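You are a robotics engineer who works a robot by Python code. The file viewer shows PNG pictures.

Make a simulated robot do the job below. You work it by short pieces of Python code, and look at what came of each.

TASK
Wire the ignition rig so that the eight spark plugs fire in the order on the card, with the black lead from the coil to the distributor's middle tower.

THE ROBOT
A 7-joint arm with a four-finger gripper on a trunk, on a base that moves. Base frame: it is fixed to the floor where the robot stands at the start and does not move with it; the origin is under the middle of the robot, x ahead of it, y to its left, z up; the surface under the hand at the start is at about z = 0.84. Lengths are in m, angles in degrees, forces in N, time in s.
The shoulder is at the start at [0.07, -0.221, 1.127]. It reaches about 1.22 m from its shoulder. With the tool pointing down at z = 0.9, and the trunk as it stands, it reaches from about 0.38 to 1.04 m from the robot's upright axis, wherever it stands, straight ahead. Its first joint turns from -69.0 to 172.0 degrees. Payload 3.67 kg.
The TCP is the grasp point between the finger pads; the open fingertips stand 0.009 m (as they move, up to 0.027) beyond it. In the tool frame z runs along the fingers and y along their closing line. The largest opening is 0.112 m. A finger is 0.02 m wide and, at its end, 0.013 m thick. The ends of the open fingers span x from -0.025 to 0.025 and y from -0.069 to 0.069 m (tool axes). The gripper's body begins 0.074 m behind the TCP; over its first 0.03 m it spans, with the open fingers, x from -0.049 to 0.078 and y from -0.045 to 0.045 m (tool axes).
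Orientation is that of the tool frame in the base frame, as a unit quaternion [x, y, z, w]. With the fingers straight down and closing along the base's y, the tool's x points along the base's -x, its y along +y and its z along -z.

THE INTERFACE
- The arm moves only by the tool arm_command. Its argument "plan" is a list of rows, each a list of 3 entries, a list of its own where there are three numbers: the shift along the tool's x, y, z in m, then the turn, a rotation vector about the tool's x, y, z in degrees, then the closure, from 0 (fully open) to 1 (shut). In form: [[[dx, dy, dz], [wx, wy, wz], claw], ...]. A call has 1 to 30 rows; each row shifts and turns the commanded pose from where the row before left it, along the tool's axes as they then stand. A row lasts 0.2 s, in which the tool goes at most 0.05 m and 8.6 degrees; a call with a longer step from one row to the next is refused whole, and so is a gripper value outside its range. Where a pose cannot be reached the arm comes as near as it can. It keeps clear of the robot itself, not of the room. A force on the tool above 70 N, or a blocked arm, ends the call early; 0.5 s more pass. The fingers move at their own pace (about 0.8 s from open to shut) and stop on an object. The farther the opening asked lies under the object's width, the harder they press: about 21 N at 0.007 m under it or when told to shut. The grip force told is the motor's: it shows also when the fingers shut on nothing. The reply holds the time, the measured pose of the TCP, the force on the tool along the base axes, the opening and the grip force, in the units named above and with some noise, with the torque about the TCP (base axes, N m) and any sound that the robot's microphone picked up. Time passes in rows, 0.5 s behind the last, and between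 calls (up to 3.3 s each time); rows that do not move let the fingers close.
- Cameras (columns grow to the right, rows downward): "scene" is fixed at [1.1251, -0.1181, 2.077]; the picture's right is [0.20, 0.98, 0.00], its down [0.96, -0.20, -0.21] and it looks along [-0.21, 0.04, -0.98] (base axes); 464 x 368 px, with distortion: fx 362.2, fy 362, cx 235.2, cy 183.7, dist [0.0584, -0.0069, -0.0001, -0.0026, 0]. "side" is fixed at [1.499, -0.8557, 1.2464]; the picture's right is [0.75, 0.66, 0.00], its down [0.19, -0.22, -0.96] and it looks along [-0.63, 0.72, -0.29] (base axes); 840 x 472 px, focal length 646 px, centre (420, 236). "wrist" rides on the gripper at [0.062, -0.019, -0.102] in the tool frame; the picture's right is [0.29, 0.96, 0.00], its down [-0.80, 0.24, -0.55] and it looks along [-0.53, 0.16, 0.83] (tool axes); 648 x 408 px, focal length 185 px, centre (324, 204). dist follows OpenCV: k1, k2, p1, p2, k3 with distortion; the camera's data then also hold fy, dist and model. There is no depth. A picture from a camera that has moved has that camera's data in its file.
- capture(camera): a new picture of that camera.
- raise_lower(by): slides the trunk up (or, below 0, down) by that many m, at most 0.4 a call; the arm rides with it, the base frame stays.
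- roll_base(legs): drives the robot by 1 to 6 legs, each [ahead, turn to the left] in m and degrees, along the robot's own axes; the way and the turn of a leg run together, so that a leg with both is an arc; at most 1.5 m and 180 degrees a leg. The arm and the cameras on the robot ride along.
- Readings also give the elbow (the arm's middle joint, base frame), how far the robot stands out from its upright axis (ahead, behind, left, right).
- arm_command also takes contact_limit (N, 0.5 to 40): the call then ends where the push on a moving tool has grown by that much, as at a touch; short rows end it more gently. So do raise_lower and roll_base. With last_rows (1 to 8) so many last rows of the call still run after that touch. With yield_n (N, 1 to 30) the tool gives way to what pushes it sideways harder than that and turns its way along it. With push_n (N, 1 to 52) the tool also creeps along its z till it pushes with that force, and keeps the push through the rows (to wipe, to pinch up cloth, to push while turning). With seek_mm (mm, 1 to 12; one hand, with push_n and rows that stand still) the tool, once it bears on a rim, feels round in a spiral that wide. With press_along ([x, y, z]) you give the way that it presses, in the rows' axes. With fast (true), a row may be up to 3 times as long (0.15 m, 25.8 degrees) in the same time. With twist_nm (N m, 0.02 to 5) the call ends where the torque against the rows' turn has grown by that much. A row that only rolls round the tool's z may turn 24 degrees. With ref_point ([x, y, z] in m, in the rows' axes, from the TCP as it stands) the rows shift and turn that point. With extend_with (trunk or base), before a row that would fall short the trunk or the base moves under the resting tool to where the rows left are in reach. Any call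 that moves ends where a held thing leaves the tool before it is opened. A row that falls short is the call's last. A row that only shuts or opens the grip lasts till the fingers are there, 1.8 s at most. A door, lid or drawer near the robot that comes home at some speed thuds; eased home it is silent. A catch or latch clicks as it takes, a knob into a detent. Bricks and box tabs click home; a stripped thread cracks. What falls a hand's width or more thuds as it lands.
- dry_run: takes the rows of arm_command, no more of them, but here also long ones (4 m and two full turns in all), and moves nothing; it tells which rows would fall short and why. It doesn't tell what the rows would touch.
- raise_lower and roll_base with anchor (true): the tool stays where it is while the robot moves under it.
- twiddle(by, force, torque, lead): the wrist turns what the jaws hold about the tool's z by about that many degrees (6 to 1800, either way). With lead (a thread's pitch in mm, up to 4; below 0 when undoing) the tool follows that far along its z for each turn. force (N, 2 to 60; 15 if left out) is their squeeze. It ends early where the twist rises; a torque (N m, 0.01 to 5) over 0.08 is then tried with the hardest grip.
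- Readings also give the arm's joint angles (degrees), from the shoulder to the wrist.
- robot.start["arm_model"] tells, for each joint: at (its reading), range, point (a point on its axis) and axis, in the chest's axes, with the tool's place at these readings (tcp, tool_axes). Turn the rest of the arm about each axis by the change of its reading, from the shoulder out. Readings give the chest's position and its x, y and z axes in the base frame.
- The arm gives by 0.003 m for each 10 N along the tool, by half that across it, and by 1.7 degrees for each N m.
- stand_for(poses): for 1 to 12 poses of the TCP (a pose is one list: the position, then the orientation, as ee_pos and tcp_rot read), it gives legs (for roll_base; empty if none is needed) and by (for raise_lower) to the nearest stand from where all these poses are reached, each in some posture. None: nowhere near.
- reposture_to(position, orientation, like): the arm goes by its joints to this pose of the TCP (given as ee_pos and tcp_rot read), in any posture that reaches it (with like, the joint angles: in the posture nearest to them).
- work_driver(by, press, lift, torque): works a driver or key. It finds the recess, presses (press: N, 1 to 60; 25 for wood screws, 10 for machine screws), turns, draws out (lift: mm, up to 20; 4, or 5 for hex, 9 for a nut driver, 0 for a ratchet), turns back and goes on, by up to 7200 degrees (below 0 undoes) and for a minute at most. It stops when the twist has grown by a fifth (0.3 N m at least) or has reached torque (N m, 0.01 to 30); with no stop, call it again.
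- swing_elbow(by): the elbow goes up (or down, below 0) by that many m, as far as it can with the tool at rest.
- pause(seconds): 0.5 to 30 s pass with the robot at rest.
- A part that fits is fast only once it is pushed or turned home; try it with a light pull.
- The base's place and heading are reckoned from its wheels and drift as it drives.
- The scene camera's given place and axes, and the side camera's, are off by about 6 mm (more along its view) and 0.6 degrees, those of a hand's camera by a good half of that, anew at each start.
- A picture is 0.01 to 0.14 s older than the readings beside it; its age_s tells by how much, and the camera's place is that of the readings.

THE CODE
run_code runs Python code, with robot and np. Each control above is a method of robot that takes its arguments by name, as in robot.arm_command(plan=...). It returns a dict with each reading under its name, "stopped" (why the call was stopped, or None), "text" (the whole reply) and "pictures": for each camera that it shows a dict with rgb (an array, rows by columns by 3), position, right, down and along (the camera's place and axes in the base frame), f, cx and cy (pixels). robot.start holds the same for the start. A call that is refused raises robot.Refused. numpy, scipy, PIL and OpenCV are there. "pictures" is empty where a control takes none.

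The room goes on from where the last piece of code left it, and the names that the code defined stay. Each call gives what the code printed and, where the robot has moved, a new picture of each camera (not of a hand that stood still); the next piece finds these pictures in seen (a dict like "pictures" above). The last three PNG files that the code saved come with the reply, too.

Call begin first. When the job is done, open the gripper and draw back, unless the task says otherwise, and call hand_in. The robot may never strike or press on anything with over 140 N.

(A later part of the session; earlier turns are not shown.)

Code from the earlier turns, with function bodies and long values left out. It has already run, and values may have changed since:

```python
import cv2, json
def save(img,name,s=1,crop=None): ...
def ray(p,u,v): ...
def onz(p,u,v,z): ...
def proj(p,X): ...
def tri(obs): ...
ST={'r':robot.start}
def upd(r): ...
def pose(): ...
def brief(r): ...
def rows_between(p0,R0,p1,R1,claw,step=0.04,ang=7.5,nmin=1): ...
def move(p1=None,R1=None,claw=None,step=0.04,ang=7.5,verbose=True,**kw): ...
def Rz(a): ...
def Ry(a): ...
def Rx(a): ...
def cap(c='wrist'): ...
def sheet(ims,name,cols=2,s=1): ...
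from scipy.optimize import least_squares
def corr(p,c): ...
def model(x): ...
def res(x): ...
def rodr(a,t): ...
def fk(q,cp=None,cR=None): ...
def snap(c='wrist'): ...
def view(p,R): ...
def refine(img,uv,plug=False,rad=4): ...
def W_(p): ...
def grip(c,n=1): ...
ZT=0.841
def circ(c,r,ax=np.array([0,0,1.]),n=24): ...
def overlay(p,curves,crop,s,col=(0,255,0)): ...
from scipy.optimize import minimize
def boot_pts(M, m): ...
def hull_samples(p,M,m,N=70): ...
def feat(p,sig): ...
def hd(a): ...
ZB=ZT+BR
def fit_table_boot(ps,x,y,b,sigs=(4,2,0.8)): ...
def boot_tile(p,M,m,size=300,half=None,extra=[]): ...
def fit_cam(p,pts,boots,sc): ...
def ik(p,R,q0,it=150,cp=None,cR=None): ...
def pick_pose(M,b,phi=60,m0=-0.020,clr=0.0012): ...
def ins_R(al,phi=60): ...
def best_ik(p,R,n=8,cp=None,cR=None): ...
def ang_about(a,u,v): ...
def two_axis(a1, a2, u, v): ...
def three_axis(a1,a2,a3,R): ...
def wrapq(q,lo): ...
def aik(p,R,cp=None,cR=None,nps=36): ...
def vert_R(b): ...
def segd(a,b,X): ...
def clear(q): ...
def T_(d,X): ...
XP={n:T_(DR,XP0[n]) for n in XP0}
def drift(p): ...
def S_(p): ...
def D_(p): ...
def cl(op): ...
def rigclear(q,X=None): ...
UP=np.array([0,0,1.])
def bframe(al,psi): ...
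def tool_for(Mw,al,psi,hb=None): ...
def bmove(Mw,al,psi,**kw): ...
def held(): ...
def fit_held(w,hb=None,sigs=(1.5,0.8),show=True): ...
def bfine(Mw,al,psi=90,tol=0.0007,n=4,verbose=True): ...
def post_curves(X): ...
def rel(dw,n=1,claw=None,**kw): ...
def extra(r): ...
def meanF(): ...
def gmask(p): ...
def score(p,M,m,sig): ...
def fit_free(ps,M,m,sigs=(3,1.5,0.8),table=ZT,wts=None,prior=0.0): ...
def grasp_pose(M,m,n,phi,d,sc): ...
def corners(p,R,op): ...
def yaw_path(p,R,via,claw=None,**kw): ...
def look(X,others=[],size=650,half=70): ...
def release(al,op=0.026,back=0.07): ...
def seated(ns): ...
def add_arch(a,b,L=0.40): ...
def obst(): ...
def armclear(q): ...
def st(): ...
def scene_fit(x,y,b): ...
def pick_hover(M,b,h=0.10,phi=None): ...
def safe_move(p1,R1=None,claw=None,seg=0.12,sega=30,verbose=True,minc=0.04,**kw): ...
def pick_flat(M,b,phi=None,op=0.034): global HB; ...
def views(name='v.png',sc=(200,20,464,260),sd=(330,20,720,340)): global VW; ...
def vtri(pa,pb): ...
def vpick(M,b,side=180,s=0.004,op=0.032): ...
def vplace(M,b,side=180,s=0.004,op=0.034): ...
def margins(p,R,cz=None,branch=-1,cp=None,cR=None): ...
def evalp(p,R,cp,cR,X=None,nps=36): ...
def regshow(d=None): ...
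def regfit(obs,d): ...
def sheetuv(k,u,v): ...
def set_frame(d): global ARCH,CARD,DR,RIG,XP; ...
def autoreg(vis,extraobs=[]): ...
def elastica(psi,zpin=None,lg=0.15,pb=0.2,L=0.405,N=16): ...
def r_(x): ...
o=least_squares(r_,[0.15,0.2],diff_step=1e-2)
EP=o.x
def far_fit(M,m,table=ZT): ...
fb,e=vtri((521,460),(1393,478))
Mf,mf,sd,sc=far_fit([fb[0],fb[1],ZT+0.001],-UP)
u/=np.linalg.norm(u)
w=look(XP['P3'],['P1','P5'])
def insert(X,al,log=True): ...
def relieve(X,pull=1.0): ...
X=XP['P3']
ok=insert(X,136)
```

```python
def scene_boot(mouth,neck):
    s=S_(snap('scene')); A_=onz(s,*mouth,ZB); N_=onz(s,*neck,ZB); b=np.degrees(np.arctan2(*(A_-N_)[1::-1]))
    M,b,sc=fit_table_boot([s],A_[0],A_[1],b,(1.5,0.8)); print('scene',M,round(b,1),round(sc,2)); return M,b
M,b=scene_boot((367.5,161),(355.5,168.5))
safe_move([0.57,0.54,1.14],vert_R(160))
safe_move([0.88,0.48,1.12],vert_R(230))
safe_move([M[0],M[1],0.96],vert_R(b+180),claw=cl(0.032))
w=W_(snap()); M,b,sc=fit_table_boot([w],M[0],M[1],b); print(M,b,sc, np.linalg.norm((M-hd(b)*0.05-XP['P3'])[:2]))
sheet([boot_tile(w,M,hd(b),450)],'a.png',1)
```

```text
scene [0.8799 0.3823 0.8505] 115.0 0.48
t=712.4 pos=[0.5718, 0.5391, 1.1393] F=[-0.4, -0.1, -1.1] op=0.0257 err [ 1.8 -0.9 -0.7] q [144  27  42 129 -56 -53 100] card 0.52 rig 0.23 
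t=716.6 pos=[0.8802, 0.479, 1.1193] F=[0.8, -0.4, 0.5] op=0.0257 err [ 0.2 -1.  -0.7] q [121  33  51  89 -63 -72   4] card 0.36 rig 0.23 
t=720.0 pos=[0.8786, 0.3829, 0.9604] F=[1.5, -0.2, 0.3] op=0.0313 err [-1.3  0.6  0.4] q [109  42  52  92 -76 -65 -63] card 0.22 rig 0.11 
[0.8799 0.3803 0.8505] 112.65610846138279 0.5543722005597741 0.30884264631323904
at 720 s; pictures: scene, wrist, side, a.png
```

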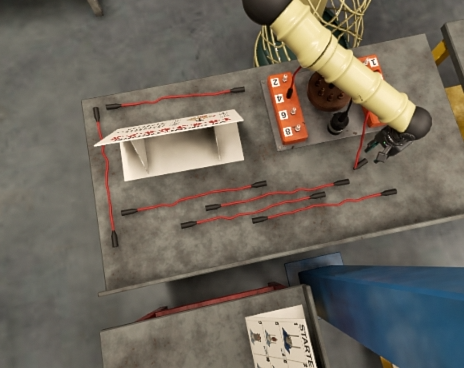

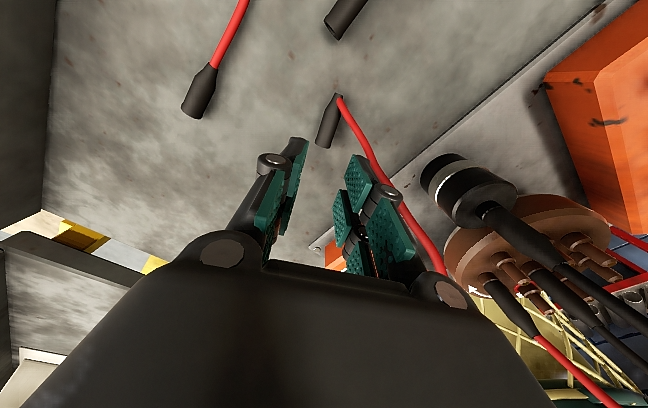

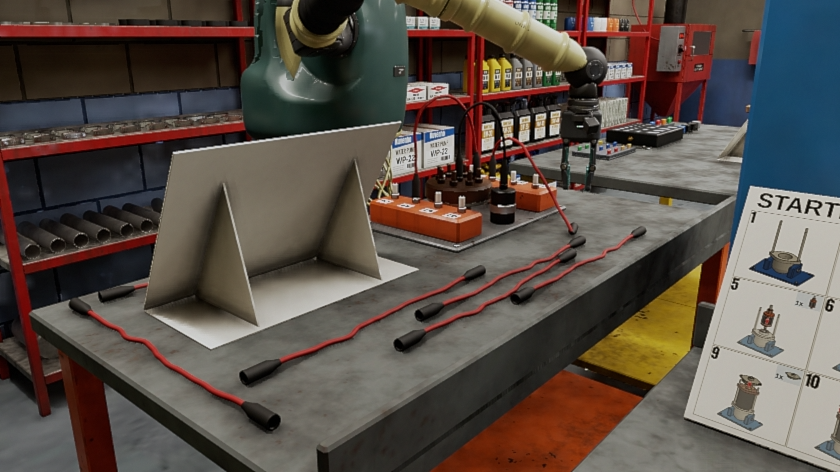

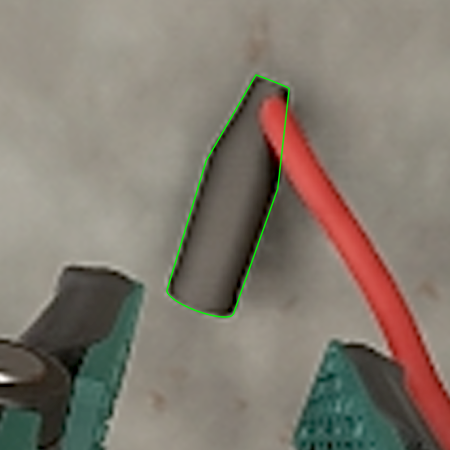

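```python
vpick(M,b,s=-0.007,op=0.029)
N=XP['P3']+hd(14)*0.307; Mt_=N+hd(75)*0.05
safe_move([0.90,0.48,0.91],vert_R(275),step=0.02)
M,b=vplace([Mt_[0],Mt_[1],ZB],75,s=-0.007,op=0.032); views()
```

```text
t=721.6 pos=[0.877, 0.3879, 0.9193] F=[0.7, -1.0, -0.6] op=0.029 err [-0.2  1.2  0. ] q [107  41  50  91 -76 -62 -60] card 0.21 rig 0.09 
[0.8794 0.3813 0.8505] 113.06551643487352 0.566380918407574
t=724.5 pos=[0.877, 0.3895, 0.8693] F=[0.4, 0.1, -0.1] T=[-0.04, -0.02, 0.02] op=0.029 gf=0.1 stop=None err [0.4 1.7 0. ] 0.5
t=725.2 pos=[0.8791, 0.3857, 0.8694] F=[-0.1, 0.2, -0.9] T=[-0.01, 0.0, -0.02] op=0.0178 gf=21.6 stop=None
t=726.7 pos=[0.8769, 0.3886, 0.8946] F=[-0.2, 0.0, 0.0] op=0.0178 err [-2.2  2.9  0.2] q [104  41  51  90 -78 -60 -60] card 0.2 rig 0.07 
t=728.8 pos=[0.9001, 0.4776, 0.909] F=[0.3, 0.6, 0.1] op=0.0178 err [ 0.1 -2.4 -1. ] q [103  32  52  84 -74 -62 -40] card 0.25 rig 0.1 
t=731.6 pos=[0.9292, 0.5849, 0.8914] F=[-0.7, -0.2, 0.3] op=0.0178 err [1.6 0.6 3.4] q [100  20  53  72 -69 -62 -20] card 0.3 rig 0.12 
t=733.9 pos=[0.9256, 0.5862, 0.8693] F=[-0.3, 0.4, 1.7] T=[-0.05, 0.03, -0.04] op=0.0178 gf=20.9 stop=stopped in row 8: the force on the tool changed by as much as was asked; the commanded pose now lies on the row's line, as far along as the tool got err [-2.   1.9  1.3] 0.49
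t=734.7 pos=[0.9263, 0.5843, 0.868] F=[-0.7, 0.5, 0.1] T=[0.04, 0.0, 0.03] op=0.0325 gf=0.0 stop=None
t=737.2 pos=[0.9278, 0.5874, 0.9512] F=[-0.6, 1.0, 0.4] op=0.0325 err [0.2 3.1 1.2] q [105  20  52  74 -65 -65 -20] card 0.31 rig 0.15 
[0.9251 0.5801 0.8505] 75.3383703492276 0.6526013458120401
at 739 s; pictures: scene, wrist, side, a.png, b.png, v.png
```

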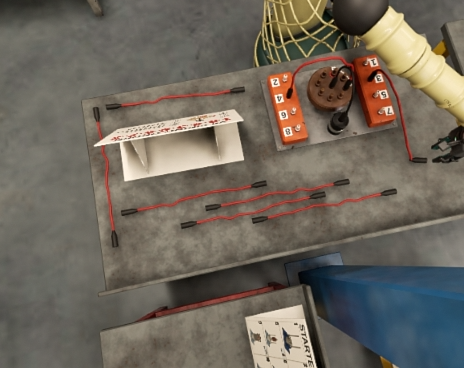

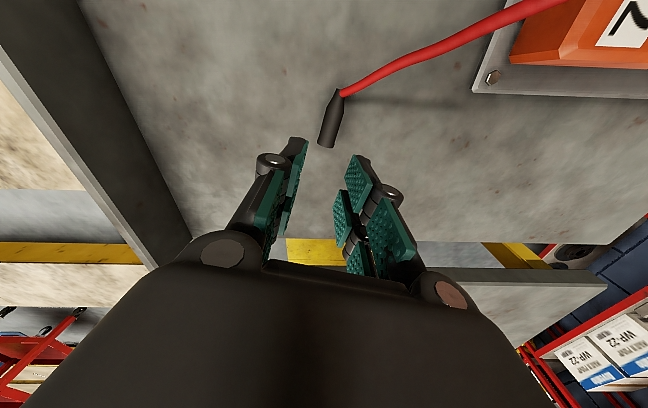

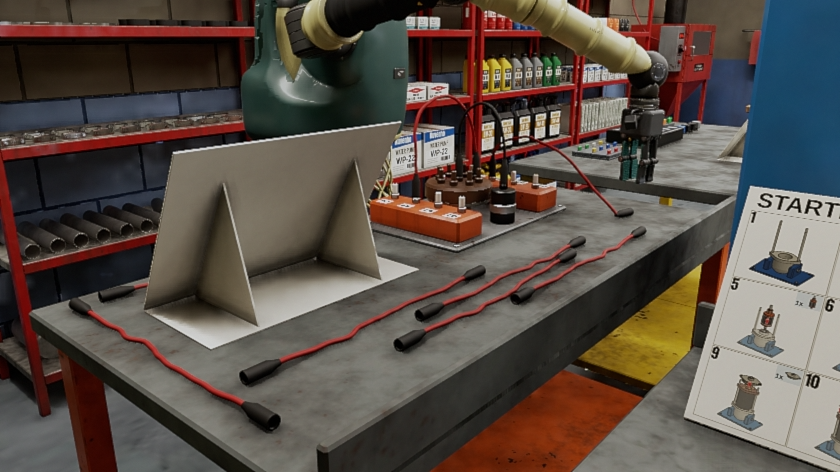

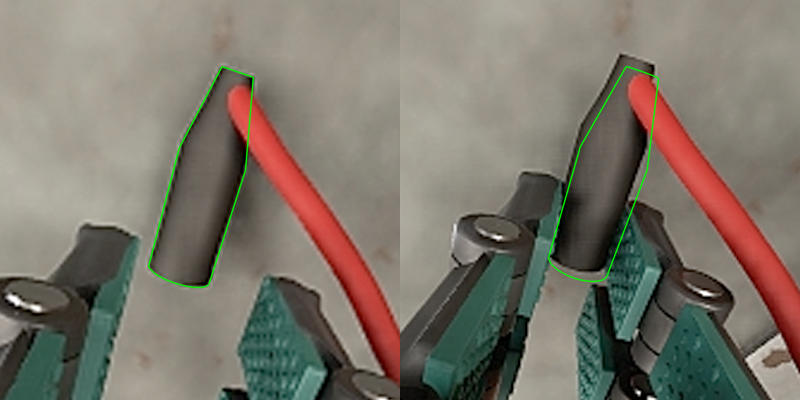

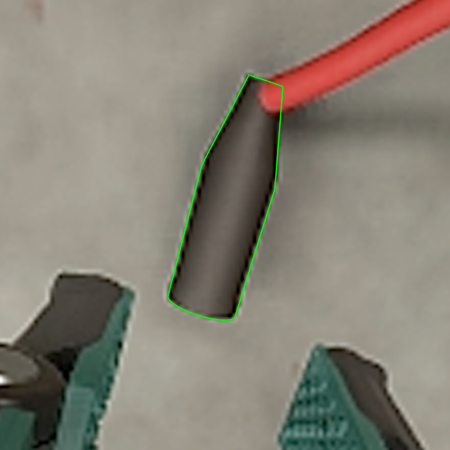

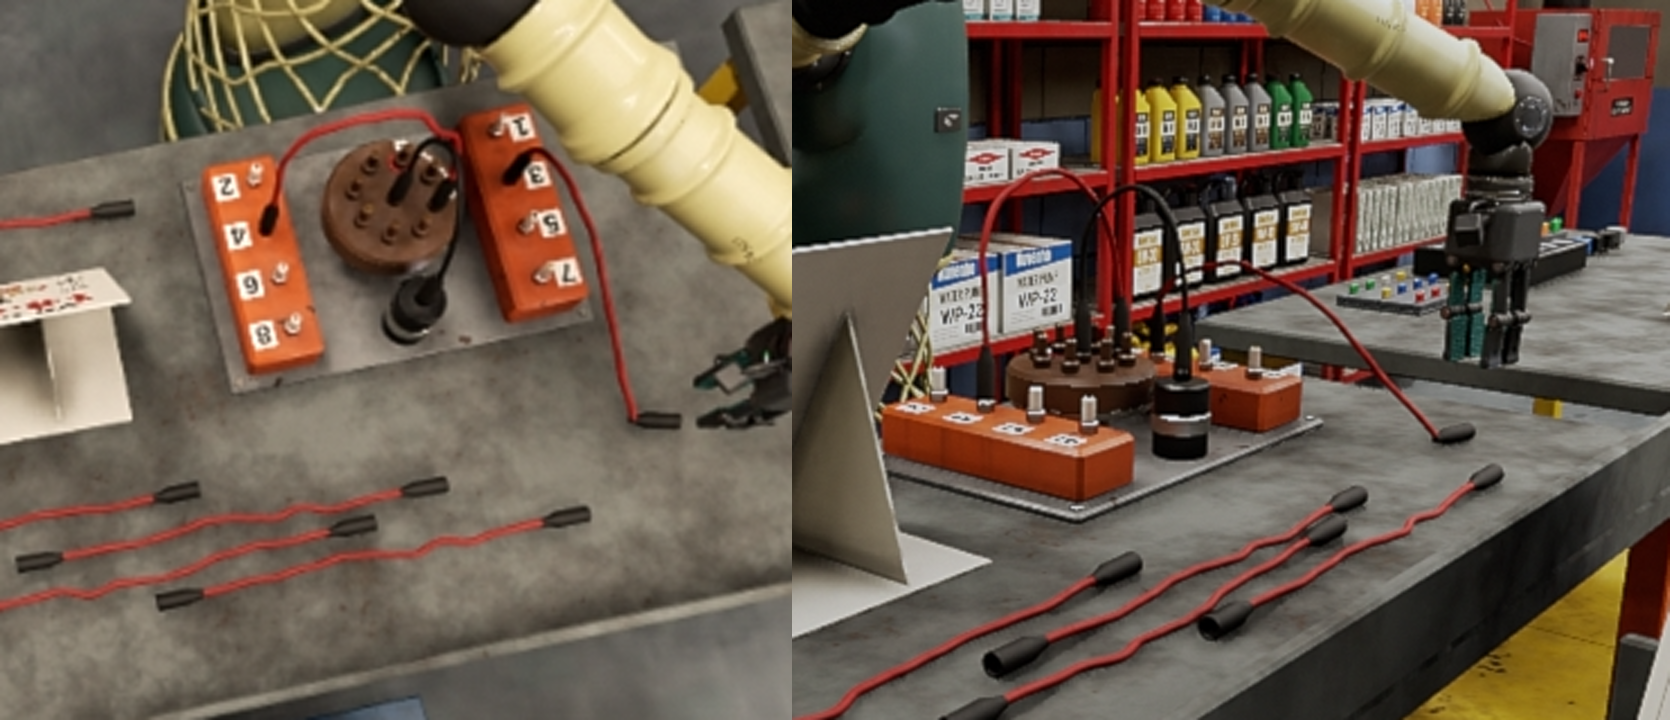

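```python
safe_move([0.94,0.57,1.04],vert_R(190))
safe_move([0.94,0.57,1.03],vert_R(120))
M0=-0.031
M,b=pick_hover(M,b,0.08,phi=39)
upd(robot.swing_elbow(by=0.1)); st()
b=pick_flat(M,b,phi=39,op=0.030)
```

```text
t=742.3 pos=[0.9406, 0.5697, 1.0401] F=[-1.2, 0.2, 0.4] op=0.0325 err [ 0.6 -0.3  0.1] q [115  18  44  74 -53 -65  38] card 0.39 rig 0.23 
t=745.9 pos=[0.94, 0.5714, 1.0308] F=[0.7, -0.4, 0.0] op=0.0325 err [0.  1.4 0.8] q [119  12  32  74 -40 -58 101] card 0.44 rig 0.25 
t=749.1 pos=[0.9155, 0.551, 0.9596] F=[-0.2, 0.1, 0.5] op=0.034 err [-2.5 -1.8  1.2] q [113  33  38  90 -23 -23 120] card 0.26 rig 0.1 
hover fit [0.9262 0.5805 0.8505] 75.2 0.62
at pick: q [105.  32.  40.  86. -23. -19. 117.] e 0.0 card 0.229 rig 0.051
q [122.6, 11.3, 8.6, 89.6, 52.3, -30.0, 63.5] elbow [0.5983, 0.2989, 1.504] card 0.367 rig 0.13 chest z 1.257
t=752.6 pos=[0.919, 0.5524, 0.9058] F=[0.0, -0.3, -0.8] op=0.0299 err [-0.  -1.   1.4] q [117  13  11  88  53 -27  60] card 0.35 rig 0.1 
[0.9231 0.5808 0.8505] 82.3 0.3
t=754.4 pos=[0.92, 0.5554, 0.8834] F=[-0.6, -0.2, 1.2] T=[0.0, 0.03, 0.02] op=0.0299 gf=0.1 stop=None err [ 0.6  2.5 -3.3] 0.4
t=755.1 pos=[0.9196, 0.5533, 0.8777] F=[-0.4, 0.0, -0.5] T=[0.02, 0.03, -0.02] op=0.0299 gf=0.1 stop=None err [ 0.2  0.4 -1. ] 0.38
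corner 0.5
in tool [0.0044 0.0017 0.0384] [0.78   0.0029 0.6258] 0.25
t=756.5 pos=[0.9192, 0.5536, 0.8774] F=[0.7, -0.1, 0.1] T=[0.06, 0.01, 0.0] op=0.0185 gf=20.7 stop=None
{'M': array([0.004 , 0.0003, 0.0379]), 'm': array([0.7761, 0.    , 0.6306])}
t=758.3 pos=[0.9205, 0.5534, 0.94] F=[0.2, 0.1, 0.2] op=0.0185 err [ 1.3 -0.3  2.6] q [120  11   9  86  48 -35  62] card 0.36 rig 0.13 
held fit [ 0.4027  0.5251  1.1577 -0.3057  0.5052] [0.0043 0.001  0.0391] [0.7727 0.0088 0.6347] 0.48
at 759 s; pictures: scene, wrist, side, a.png
```

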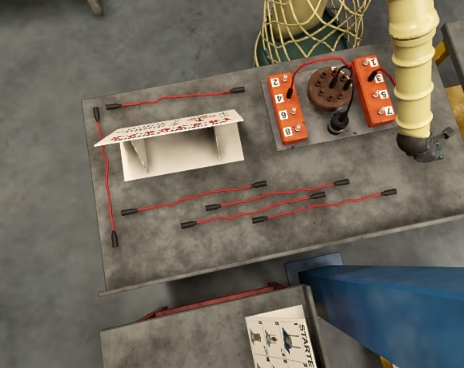

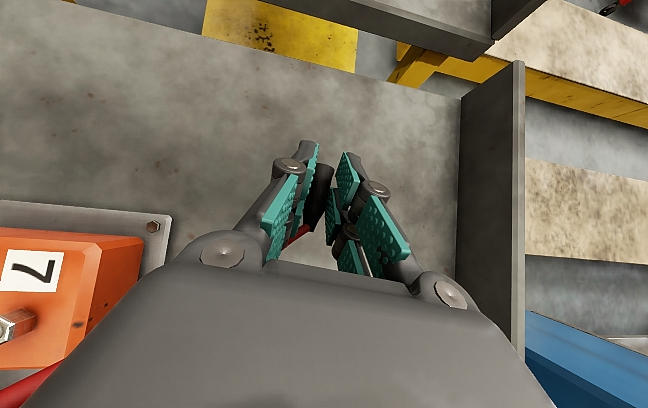

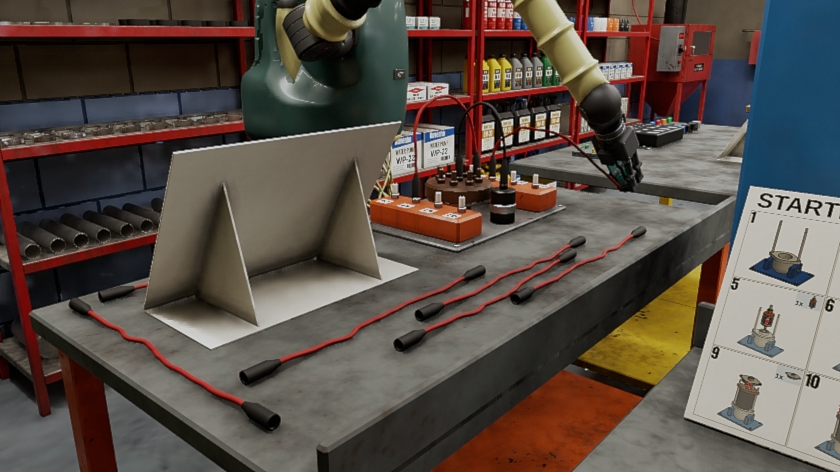

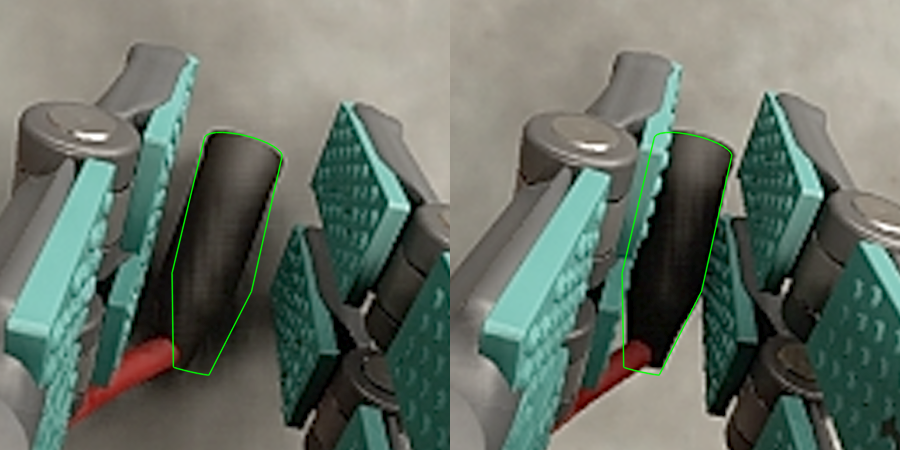

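```python
HB={'M':np.array([0.0042,0.0007,0.039]),'m':np.array([0.774,0,0.633])}
bmove([0.89,0.55,1.03],80,25,step=0.02)
bmove([0.82,0.49,1.08],72,55,step=0.02)
bmove([0.74,0.43,1.05],62,82,step=0.015)
bmove(XP['T3']+hd(58)*0.035+[0,0,0.04],58,90,step=0.012)
views(); st()
```

```text
t=761.4 pos=[0.8884, 0.5374, 1.0684] F=[0.1, -1.1, 0.1] op=0.0185 err [1.5 0.8 1.6] q [134 -10  -8  90  38 -45  86] card 0.49 rig 0.23 
t=765.2 pos=[0.8213, 0.4985, 1.1187] F=[0.4, -0.2, 0.4] op=0.0185 err [-0.1  2.1  0. ] q [140 -14  -2  92  -1 -56 126] card 0.5 rig 0.24 
t=767.1 pos=[0.7511, 0.4496, 1.0807] F=[0.7, 0.4, -0.2] op=0.0185 err [ 0.7 -1.4 -0.8] q [134 -16   0  94 -17 -73 147] card 0.47 rig 0.19 
t=770.0 pos=[0.6942, 0.3832, 1.0275] F=[0.8, 0.2, 0.2] op=0.0185 err [-0.9  2.8 -0.8] q [130 -17  -4 102 -19 -70 151] card 0.4 rig 0.11 
q [130.5, -16.6, -4.1, 101.8, -18.9, -69.5, 151.1] elbow [0.5075, 0.5249, 1.5639] card 0.404 rig 0.11 chest z 1.2656
at 771 s; pictures: scene, wrist, side, v.png
```

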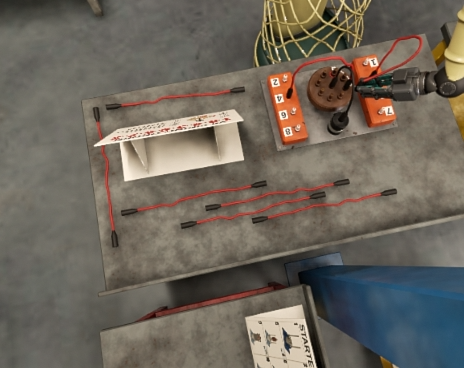

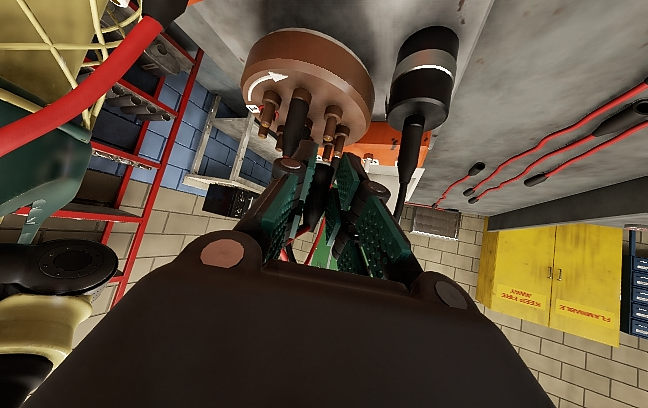

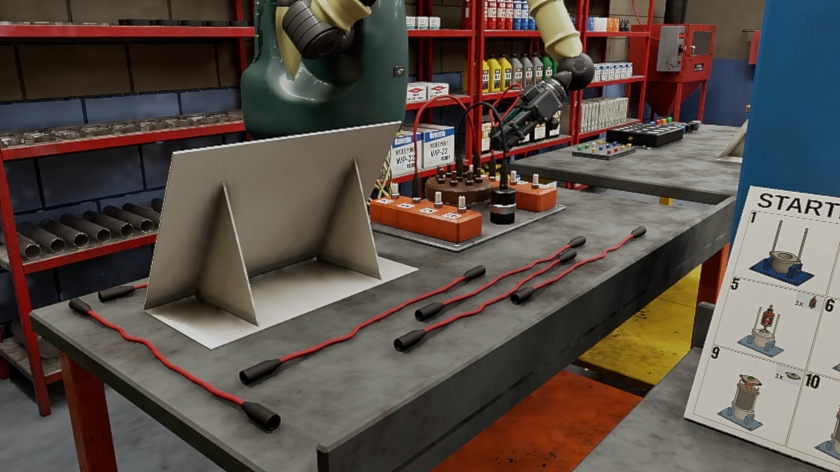

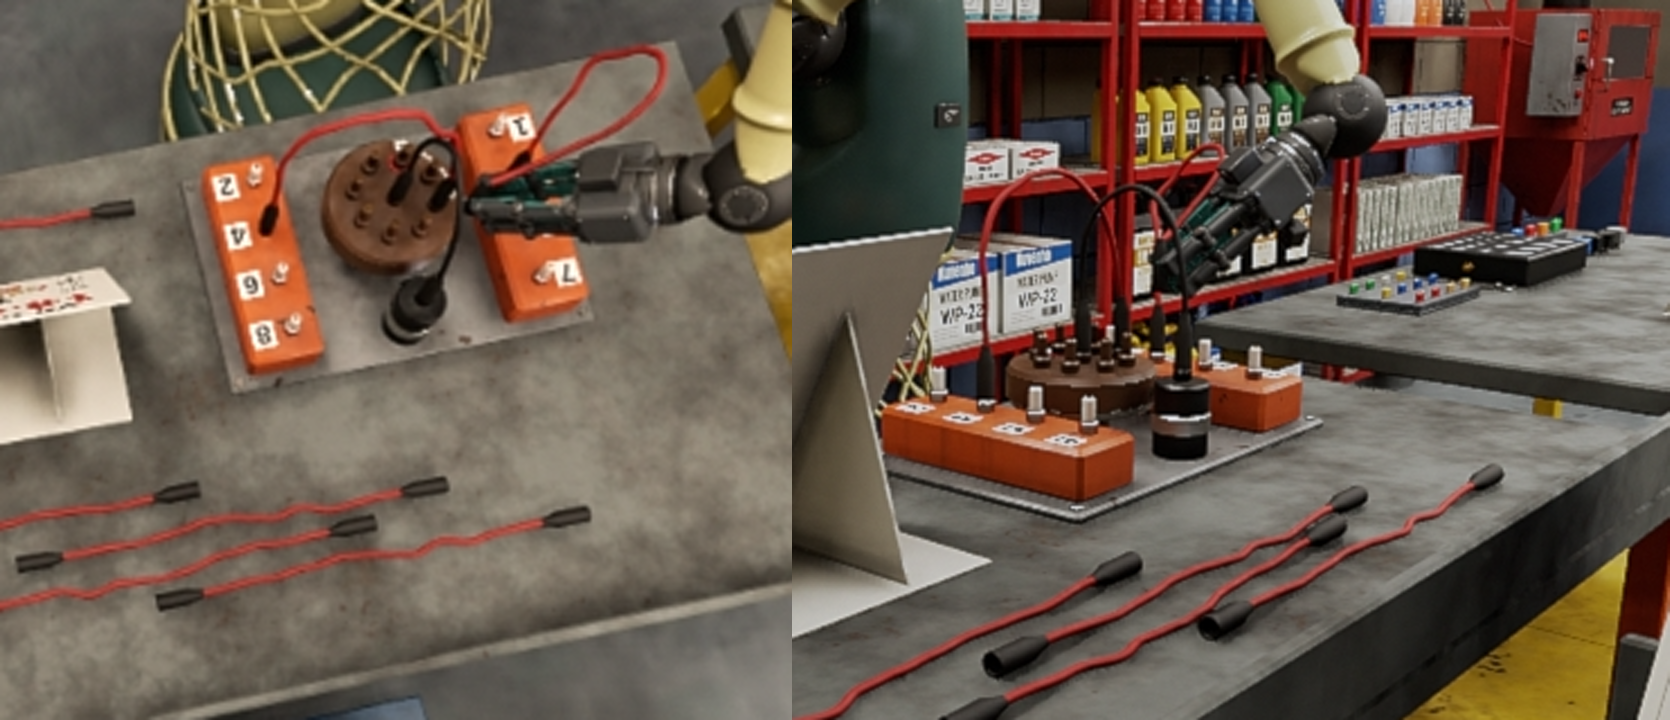

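```python
bmove(XP['T3']+[0,0,0.018],58,90,step=0.008)
bfine(XP['T3']+[0,0,0.009],58,tol=0.001,n=2)
w=look(XP['T3'],['T4']); fit_held(w); st()
```

```text
t=772.7 pos=[0.6758, 0.3505, 1.0064] F=[0.5, -0.3, 0.5] op=0.0185 err [-0.8 -0.3  0.1] q [130 -15  -6 105 -20 -65 152] card 0.37 rig 0.08 
fine 1 [0.7 0.2 1.8] [-0.0009 -0.0003 -0.9999]
held fit [-1.1936  0.4737  2.2592  0.6947  0.5963] [0.0032 0.0014 0.041 ] [0.7817 0.0104 0.6236] 0.34
q [128.8, -15.6, -5.8, 105.0, -20.2, -64.5, 151.9] elbow [0.5209, 0.5193, 1.5504] card 0.371 rig 0.076 chest z 1.265
at 776 s; pictures: scene, wrist, side, a.png
```

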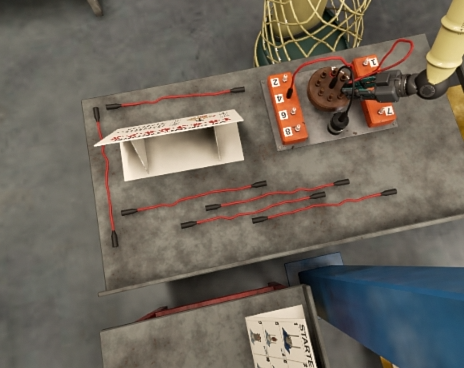

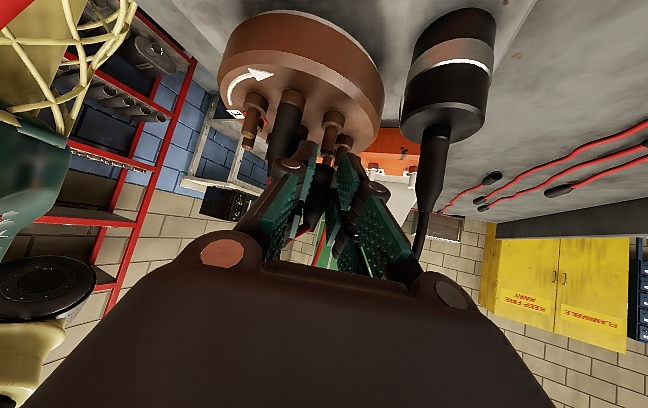

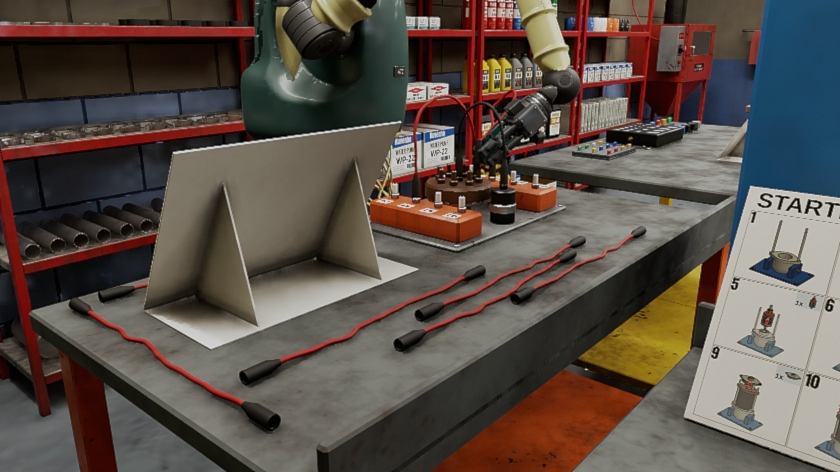

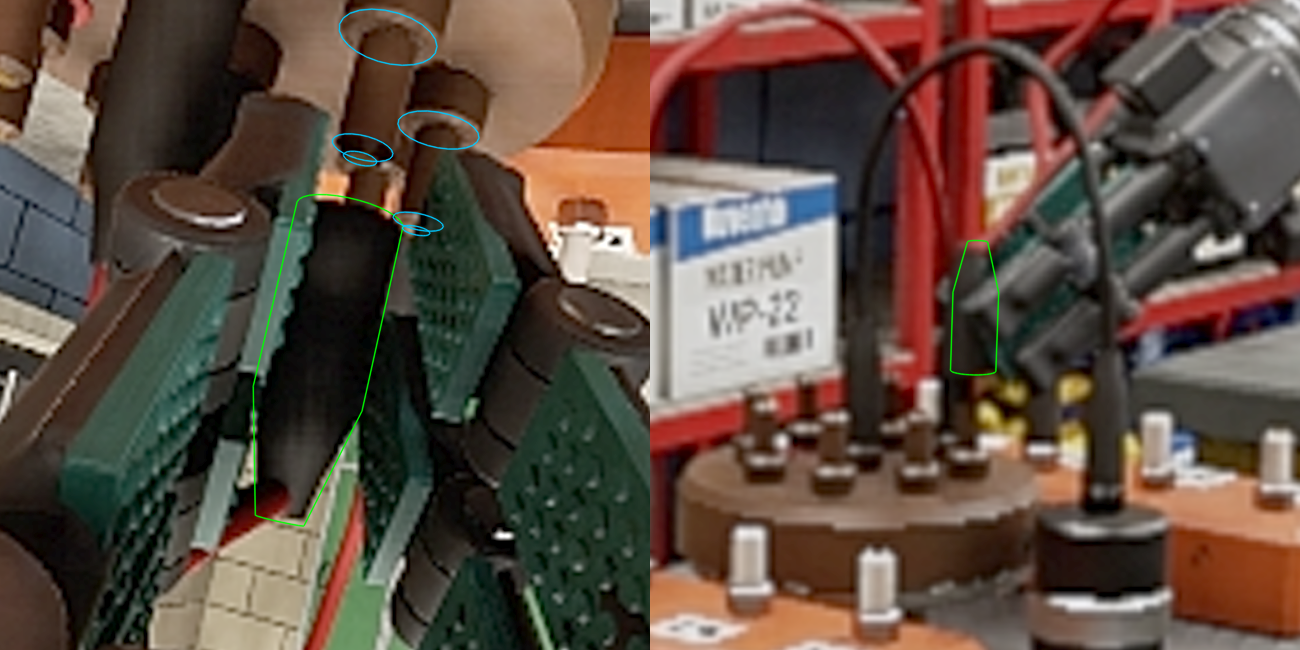

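```python
HB['M']=np.array([0.0035,0.001,0.040])
X=XP['T3']
ok=insert(X,58)
if ok:
    relieve(X); release(58,op=0.025,back=0.06); seated(['T3']); add_arch('T3','P3')
else: look(X)
```

```text
[-1.  -2.2  5.6] [-0.6  0.  -0.2] 0.0185
[-0.3 -0.5  4.3] [ 0.1  0.1 -0.8] 0.0185
[ 0.7  1.1 -0.2] [-0.1  0.  -0.1] 0.0185
[-1.4  1.6 -3.1] [-0.   0.2 -0.3] 0.0185
[-0.8  1.  -6.4] [ 0.  -0.  -0.6] 0.0185
[-0.6  0.7 -7.8] [-1.1  0.1  1. ] 0.0185
[-0.1  0.4 -9.7] [-1.2  0.   2.9] 0.0185
[ -0.4  -0.2 -13.2] [-1.2  0.3  2.5] 0.0185
[ -1.4   0.9 -16.6] [-1.   0.4  3.4] 0.0185
[  0.4   0.6 -17.2] [-3.6  1.1  8.2] 0.0185
[  0.2   1.  -18.5] [ 0.7 -0.1 10.7] 0.0185
[ -1.1   0.6 -20.6] [ 1.1 -1.2  9.6] 0.0185
[  0.2   0.8 -22. ] [1.8 0.  9.6] 0.0185 heard: snap
[ -0.5   1.2 -22.6] [1.4 0.1 9.9] 0.0185
[ -0.4   1.1 -22.6] [ 1.  -0.8 15.1] 0.0185
snapped True ['heard: snap']
pull [ 0.  -0.1 -2.1] depth 22.6 []
t=799.8 pos=[0.6778, 0.3531, 0.9643] F=[0.9, 0.1, 0.9] T=[-0.02, 0.01, -0.02] op=0.0247 gf=0.1 stop=None
t=804.0 pos=[0.7092, 0.4048, 1.0211] F=[0.6, -0.5, -0.1] T=[0.0, -0.03, 0.01] op=0.0247 gf=0.0 stop=None err [0.7 1.6 0.6] 0.16
apex 1.1513178715329384
at 805 s; pictures: scene, wrist, side, s.png
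```

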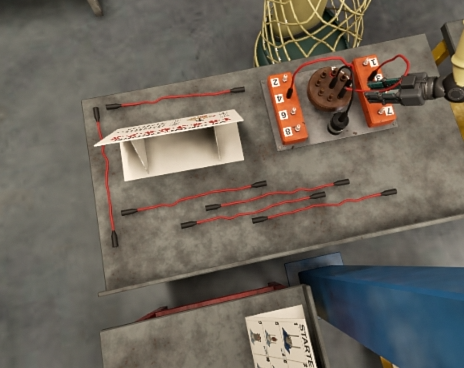

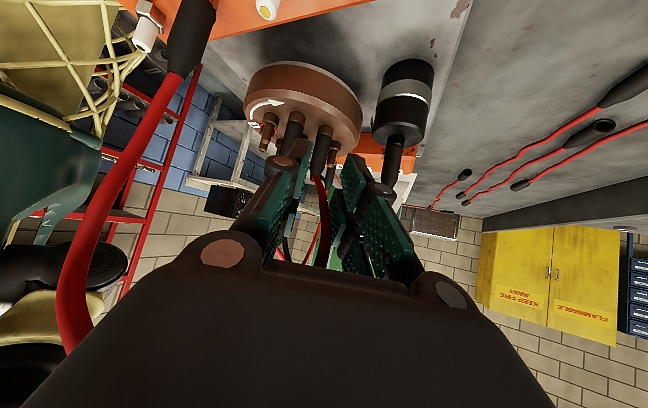

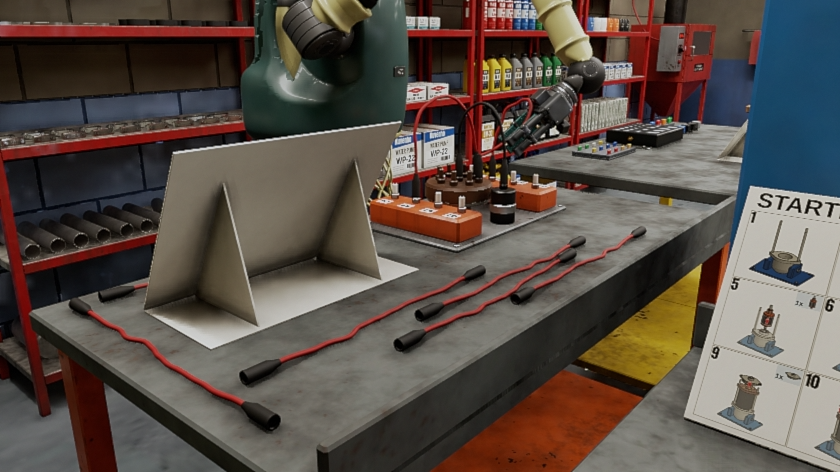

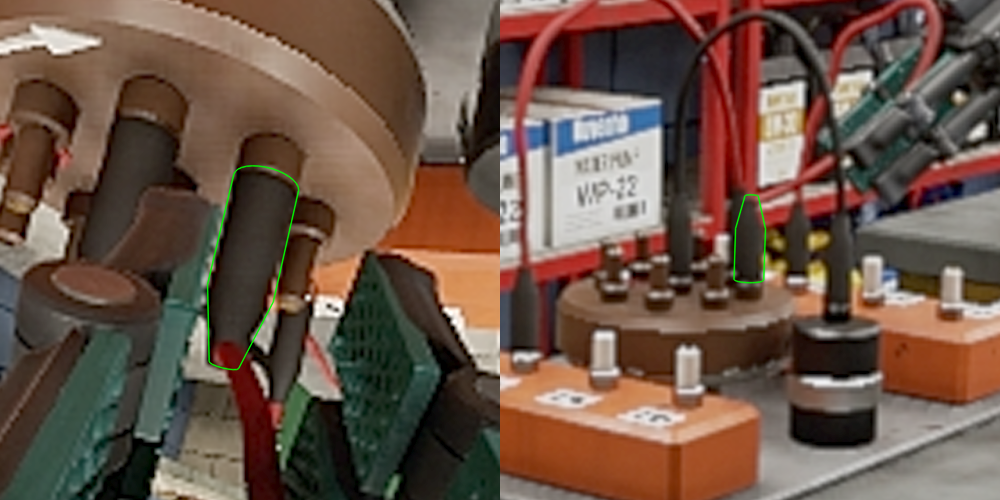

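```python
grip(cl(0.04),1)
p,R=pose()
r=move(p+hd(50)*0.07+[0,0,0.01],R,step=0.01,contact_limit=3)
p,R=pose()
r=move(p+hd(30)*0.07+[0,0,0.01],R,step=0.012,contact_limit=3)
views()
```

```text
t=805.5 pos=[0.7098, 0.4055, 1.0205] F=[0.6, 1.0, -0.3] T=[0.03, 0.01, -0.02] op=0.0397 gf=0.0 stop=None
t=808.0 pos=[0.7344, 0.435, 1.0274] F=[-1.5, -1.4, -1.3] T=[0.06, -0.08, 0.03] op=0.0397 gf=0.1 stop=stopped in row 6: the force on the tool changed by as much as was asked; the commanded pose now lies on the row's line, as far along as the tool got err [-20.4 -24.1  -3.1] 0.26
t=809.2 pos=[0.7398, 0.4384, 1.025] F=[-2.4, -2.6, -2.9] T=[0.07, -0.13, 0.03] op=0.0397 gf=0.3 stop=stopped in row 2: the force on the tool changed by as much as was asked; the commanded pose now lies on the row's line, as far along as the tool got err [-55.2 -31.6 -12.4] 0.15
at 810 s; pictures: scene, wrist, side, v.png
```

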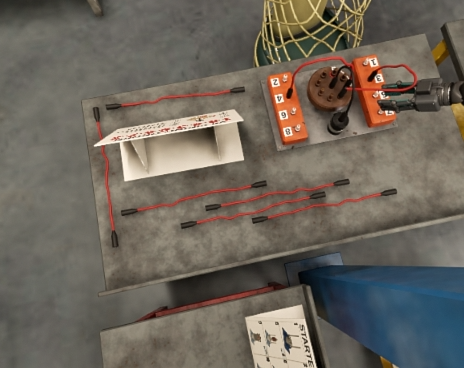

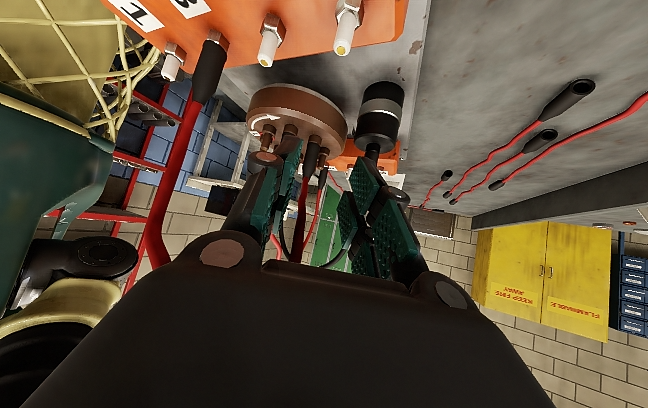

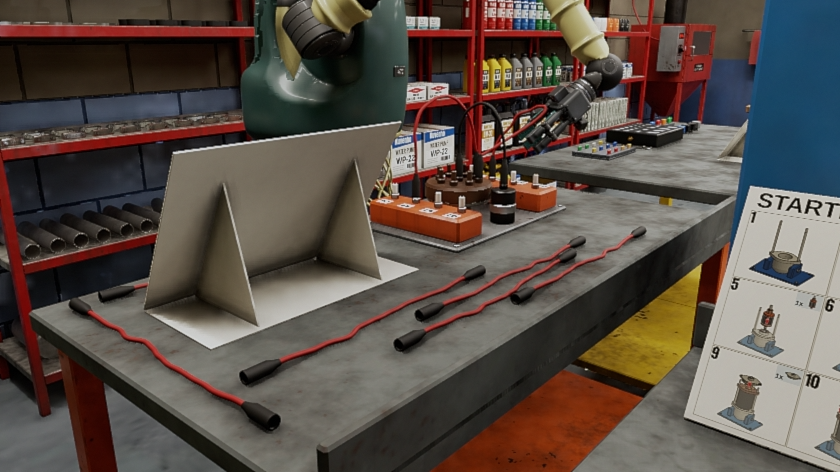

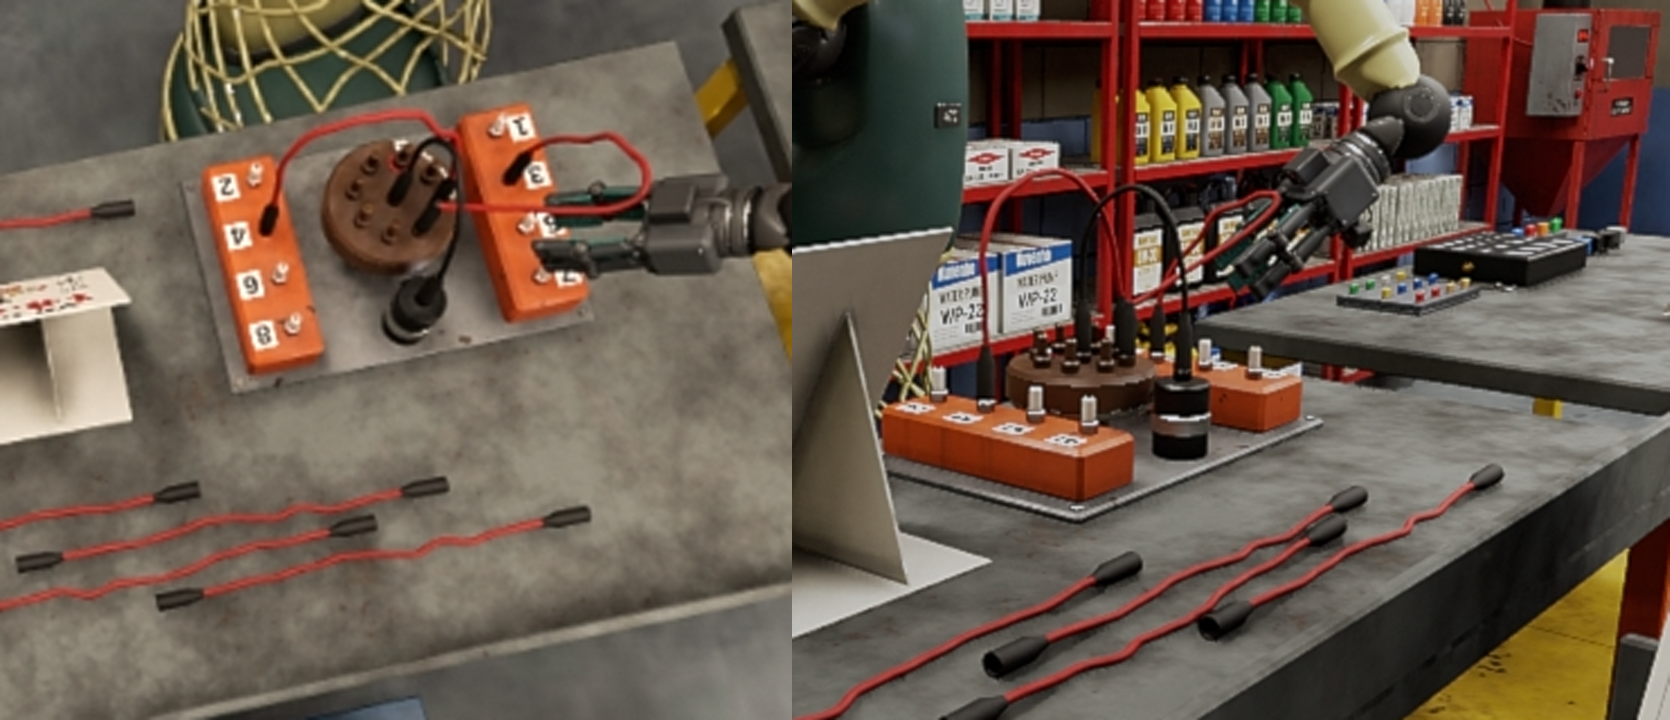

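```python
r=rel(-hd(55)*0.02-[0,0,0.006],4,contact_limit=8); print(brief(r),extra(r)); print(meanF())
a=snap('scene'); b_=snap('side'); w=snap()
sheet([cv2.resize(np.ascontiguousarray(a['rgb'][55:130,335:445]),None,fx=7,fy=7,interpolation=cv2.INTER_CUBIC),cv2.resize(np.ascontiguousarray(b_['rgb'][75:180,460:610]),None,fx=5.1,fy=5.1,interpolation=cv2.INTER_CUBIC)],'a.png',2)
im=(255*(w['rgb']/255.)**0.6).astype(np.uint8); save(im,'b.png',4.5,(130,100,450,310))
```

```text
t=811.5 pos=[0.7294, 0.4226, 1.0202] F=[0.7, -0.4, 0.3] T=[0.01, 0.04, -0.02] op=0.0396 gf=0.0 stop=None []
[ 0.19  0.56 -0.05]
at 814 s; pictures: scene, wrist, side, a.png, b.png
```

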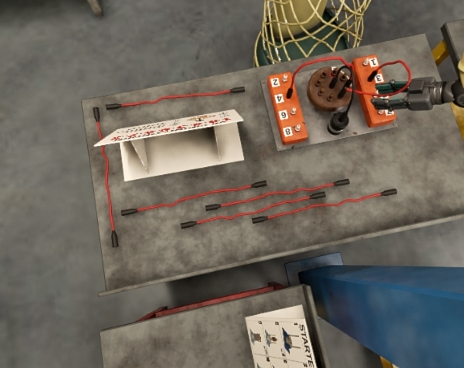

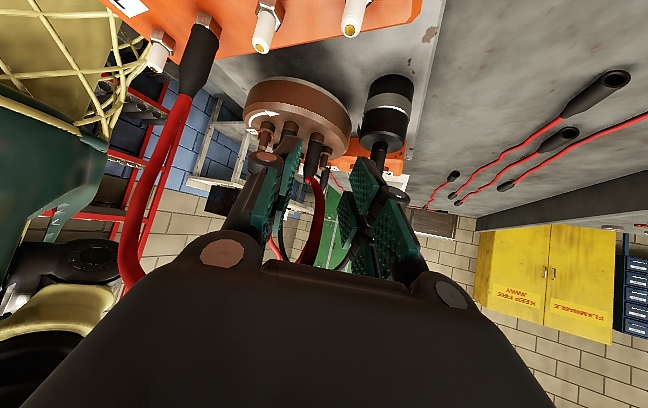

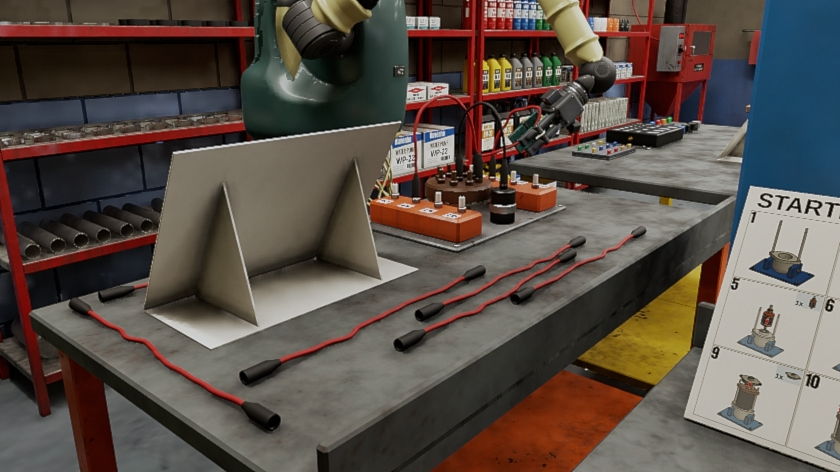

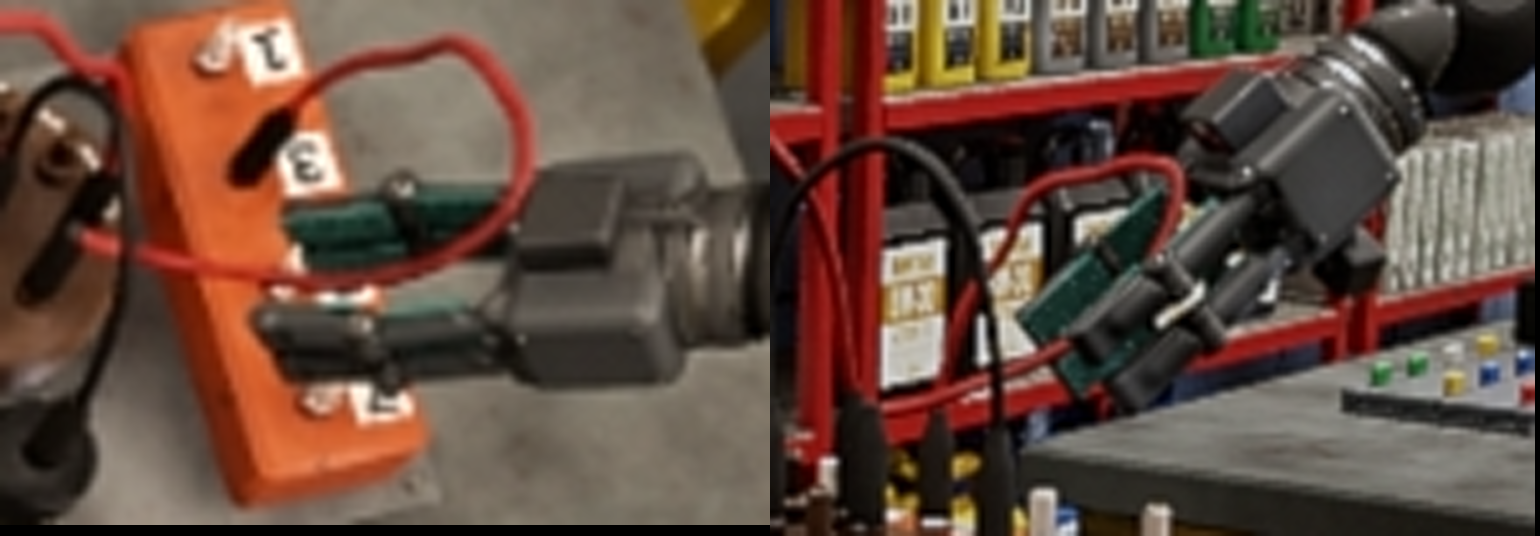

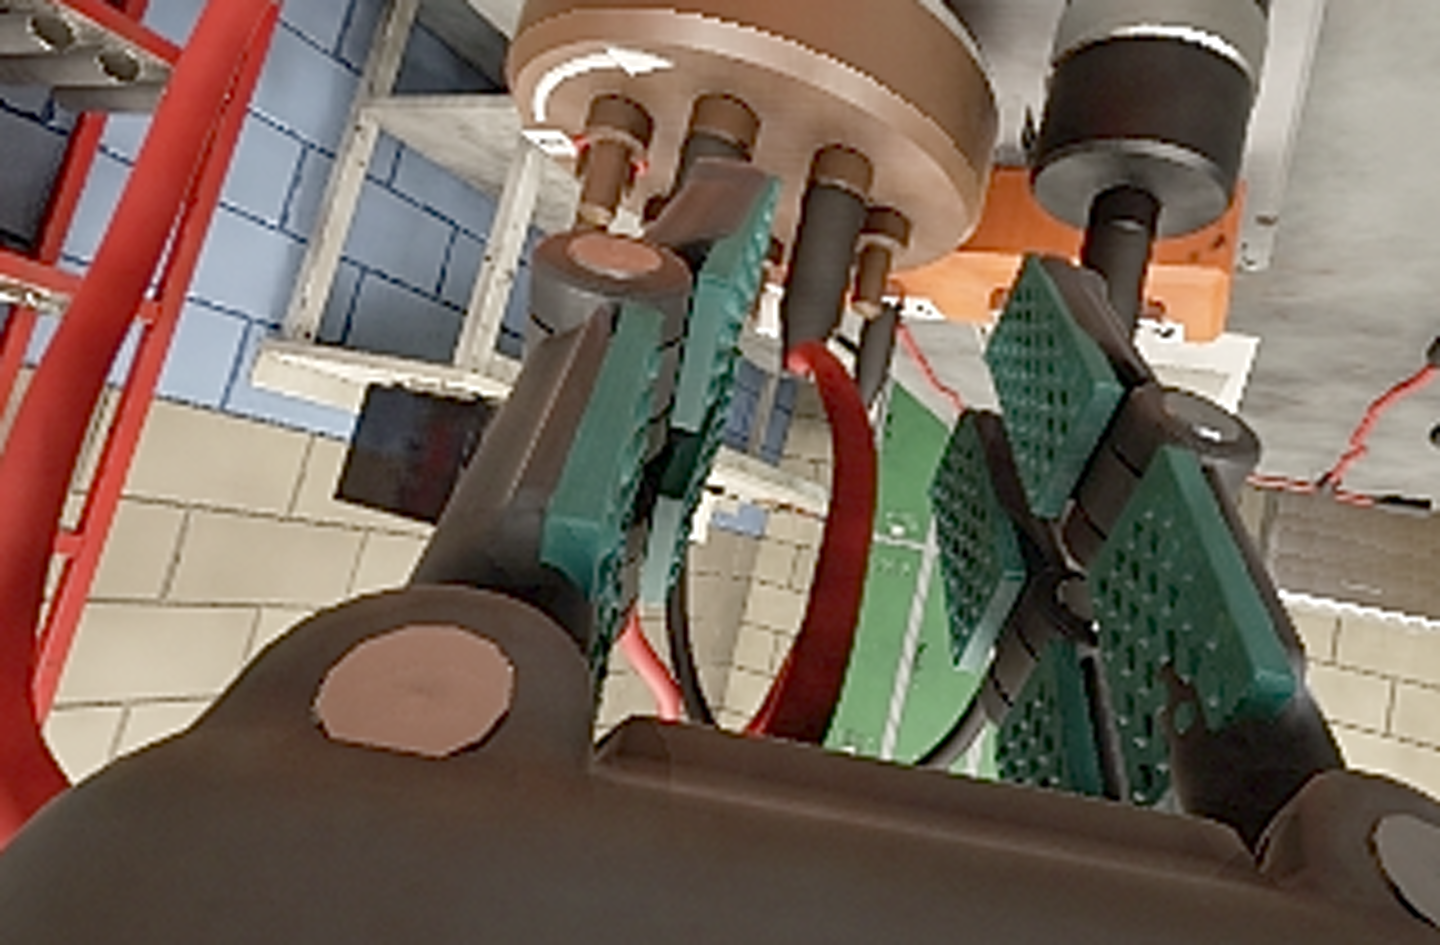

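```python
import inspect
w=snap(); save(w['rgb'],'w.png',2.5)
views('v.png')
print(pose()[0], pose()[1].as_matrix(), meanF(), ST['r']['joint angles'])
```

```text
[0.7293 0.4229 1.0202] [[ 0.335   0.8482 -0.4104]
 [ 0.5361 -0.5297 -0.6572]
 [-0.7748  0.0001 -0.6322]] [ 0.15 -0.19  0.19] [127.3, -15.0, -1.0, 94.0, -20.4, -75.3, 153.7]
at 816 s; pictures: scene, wrist, side, w.png, v.png
```

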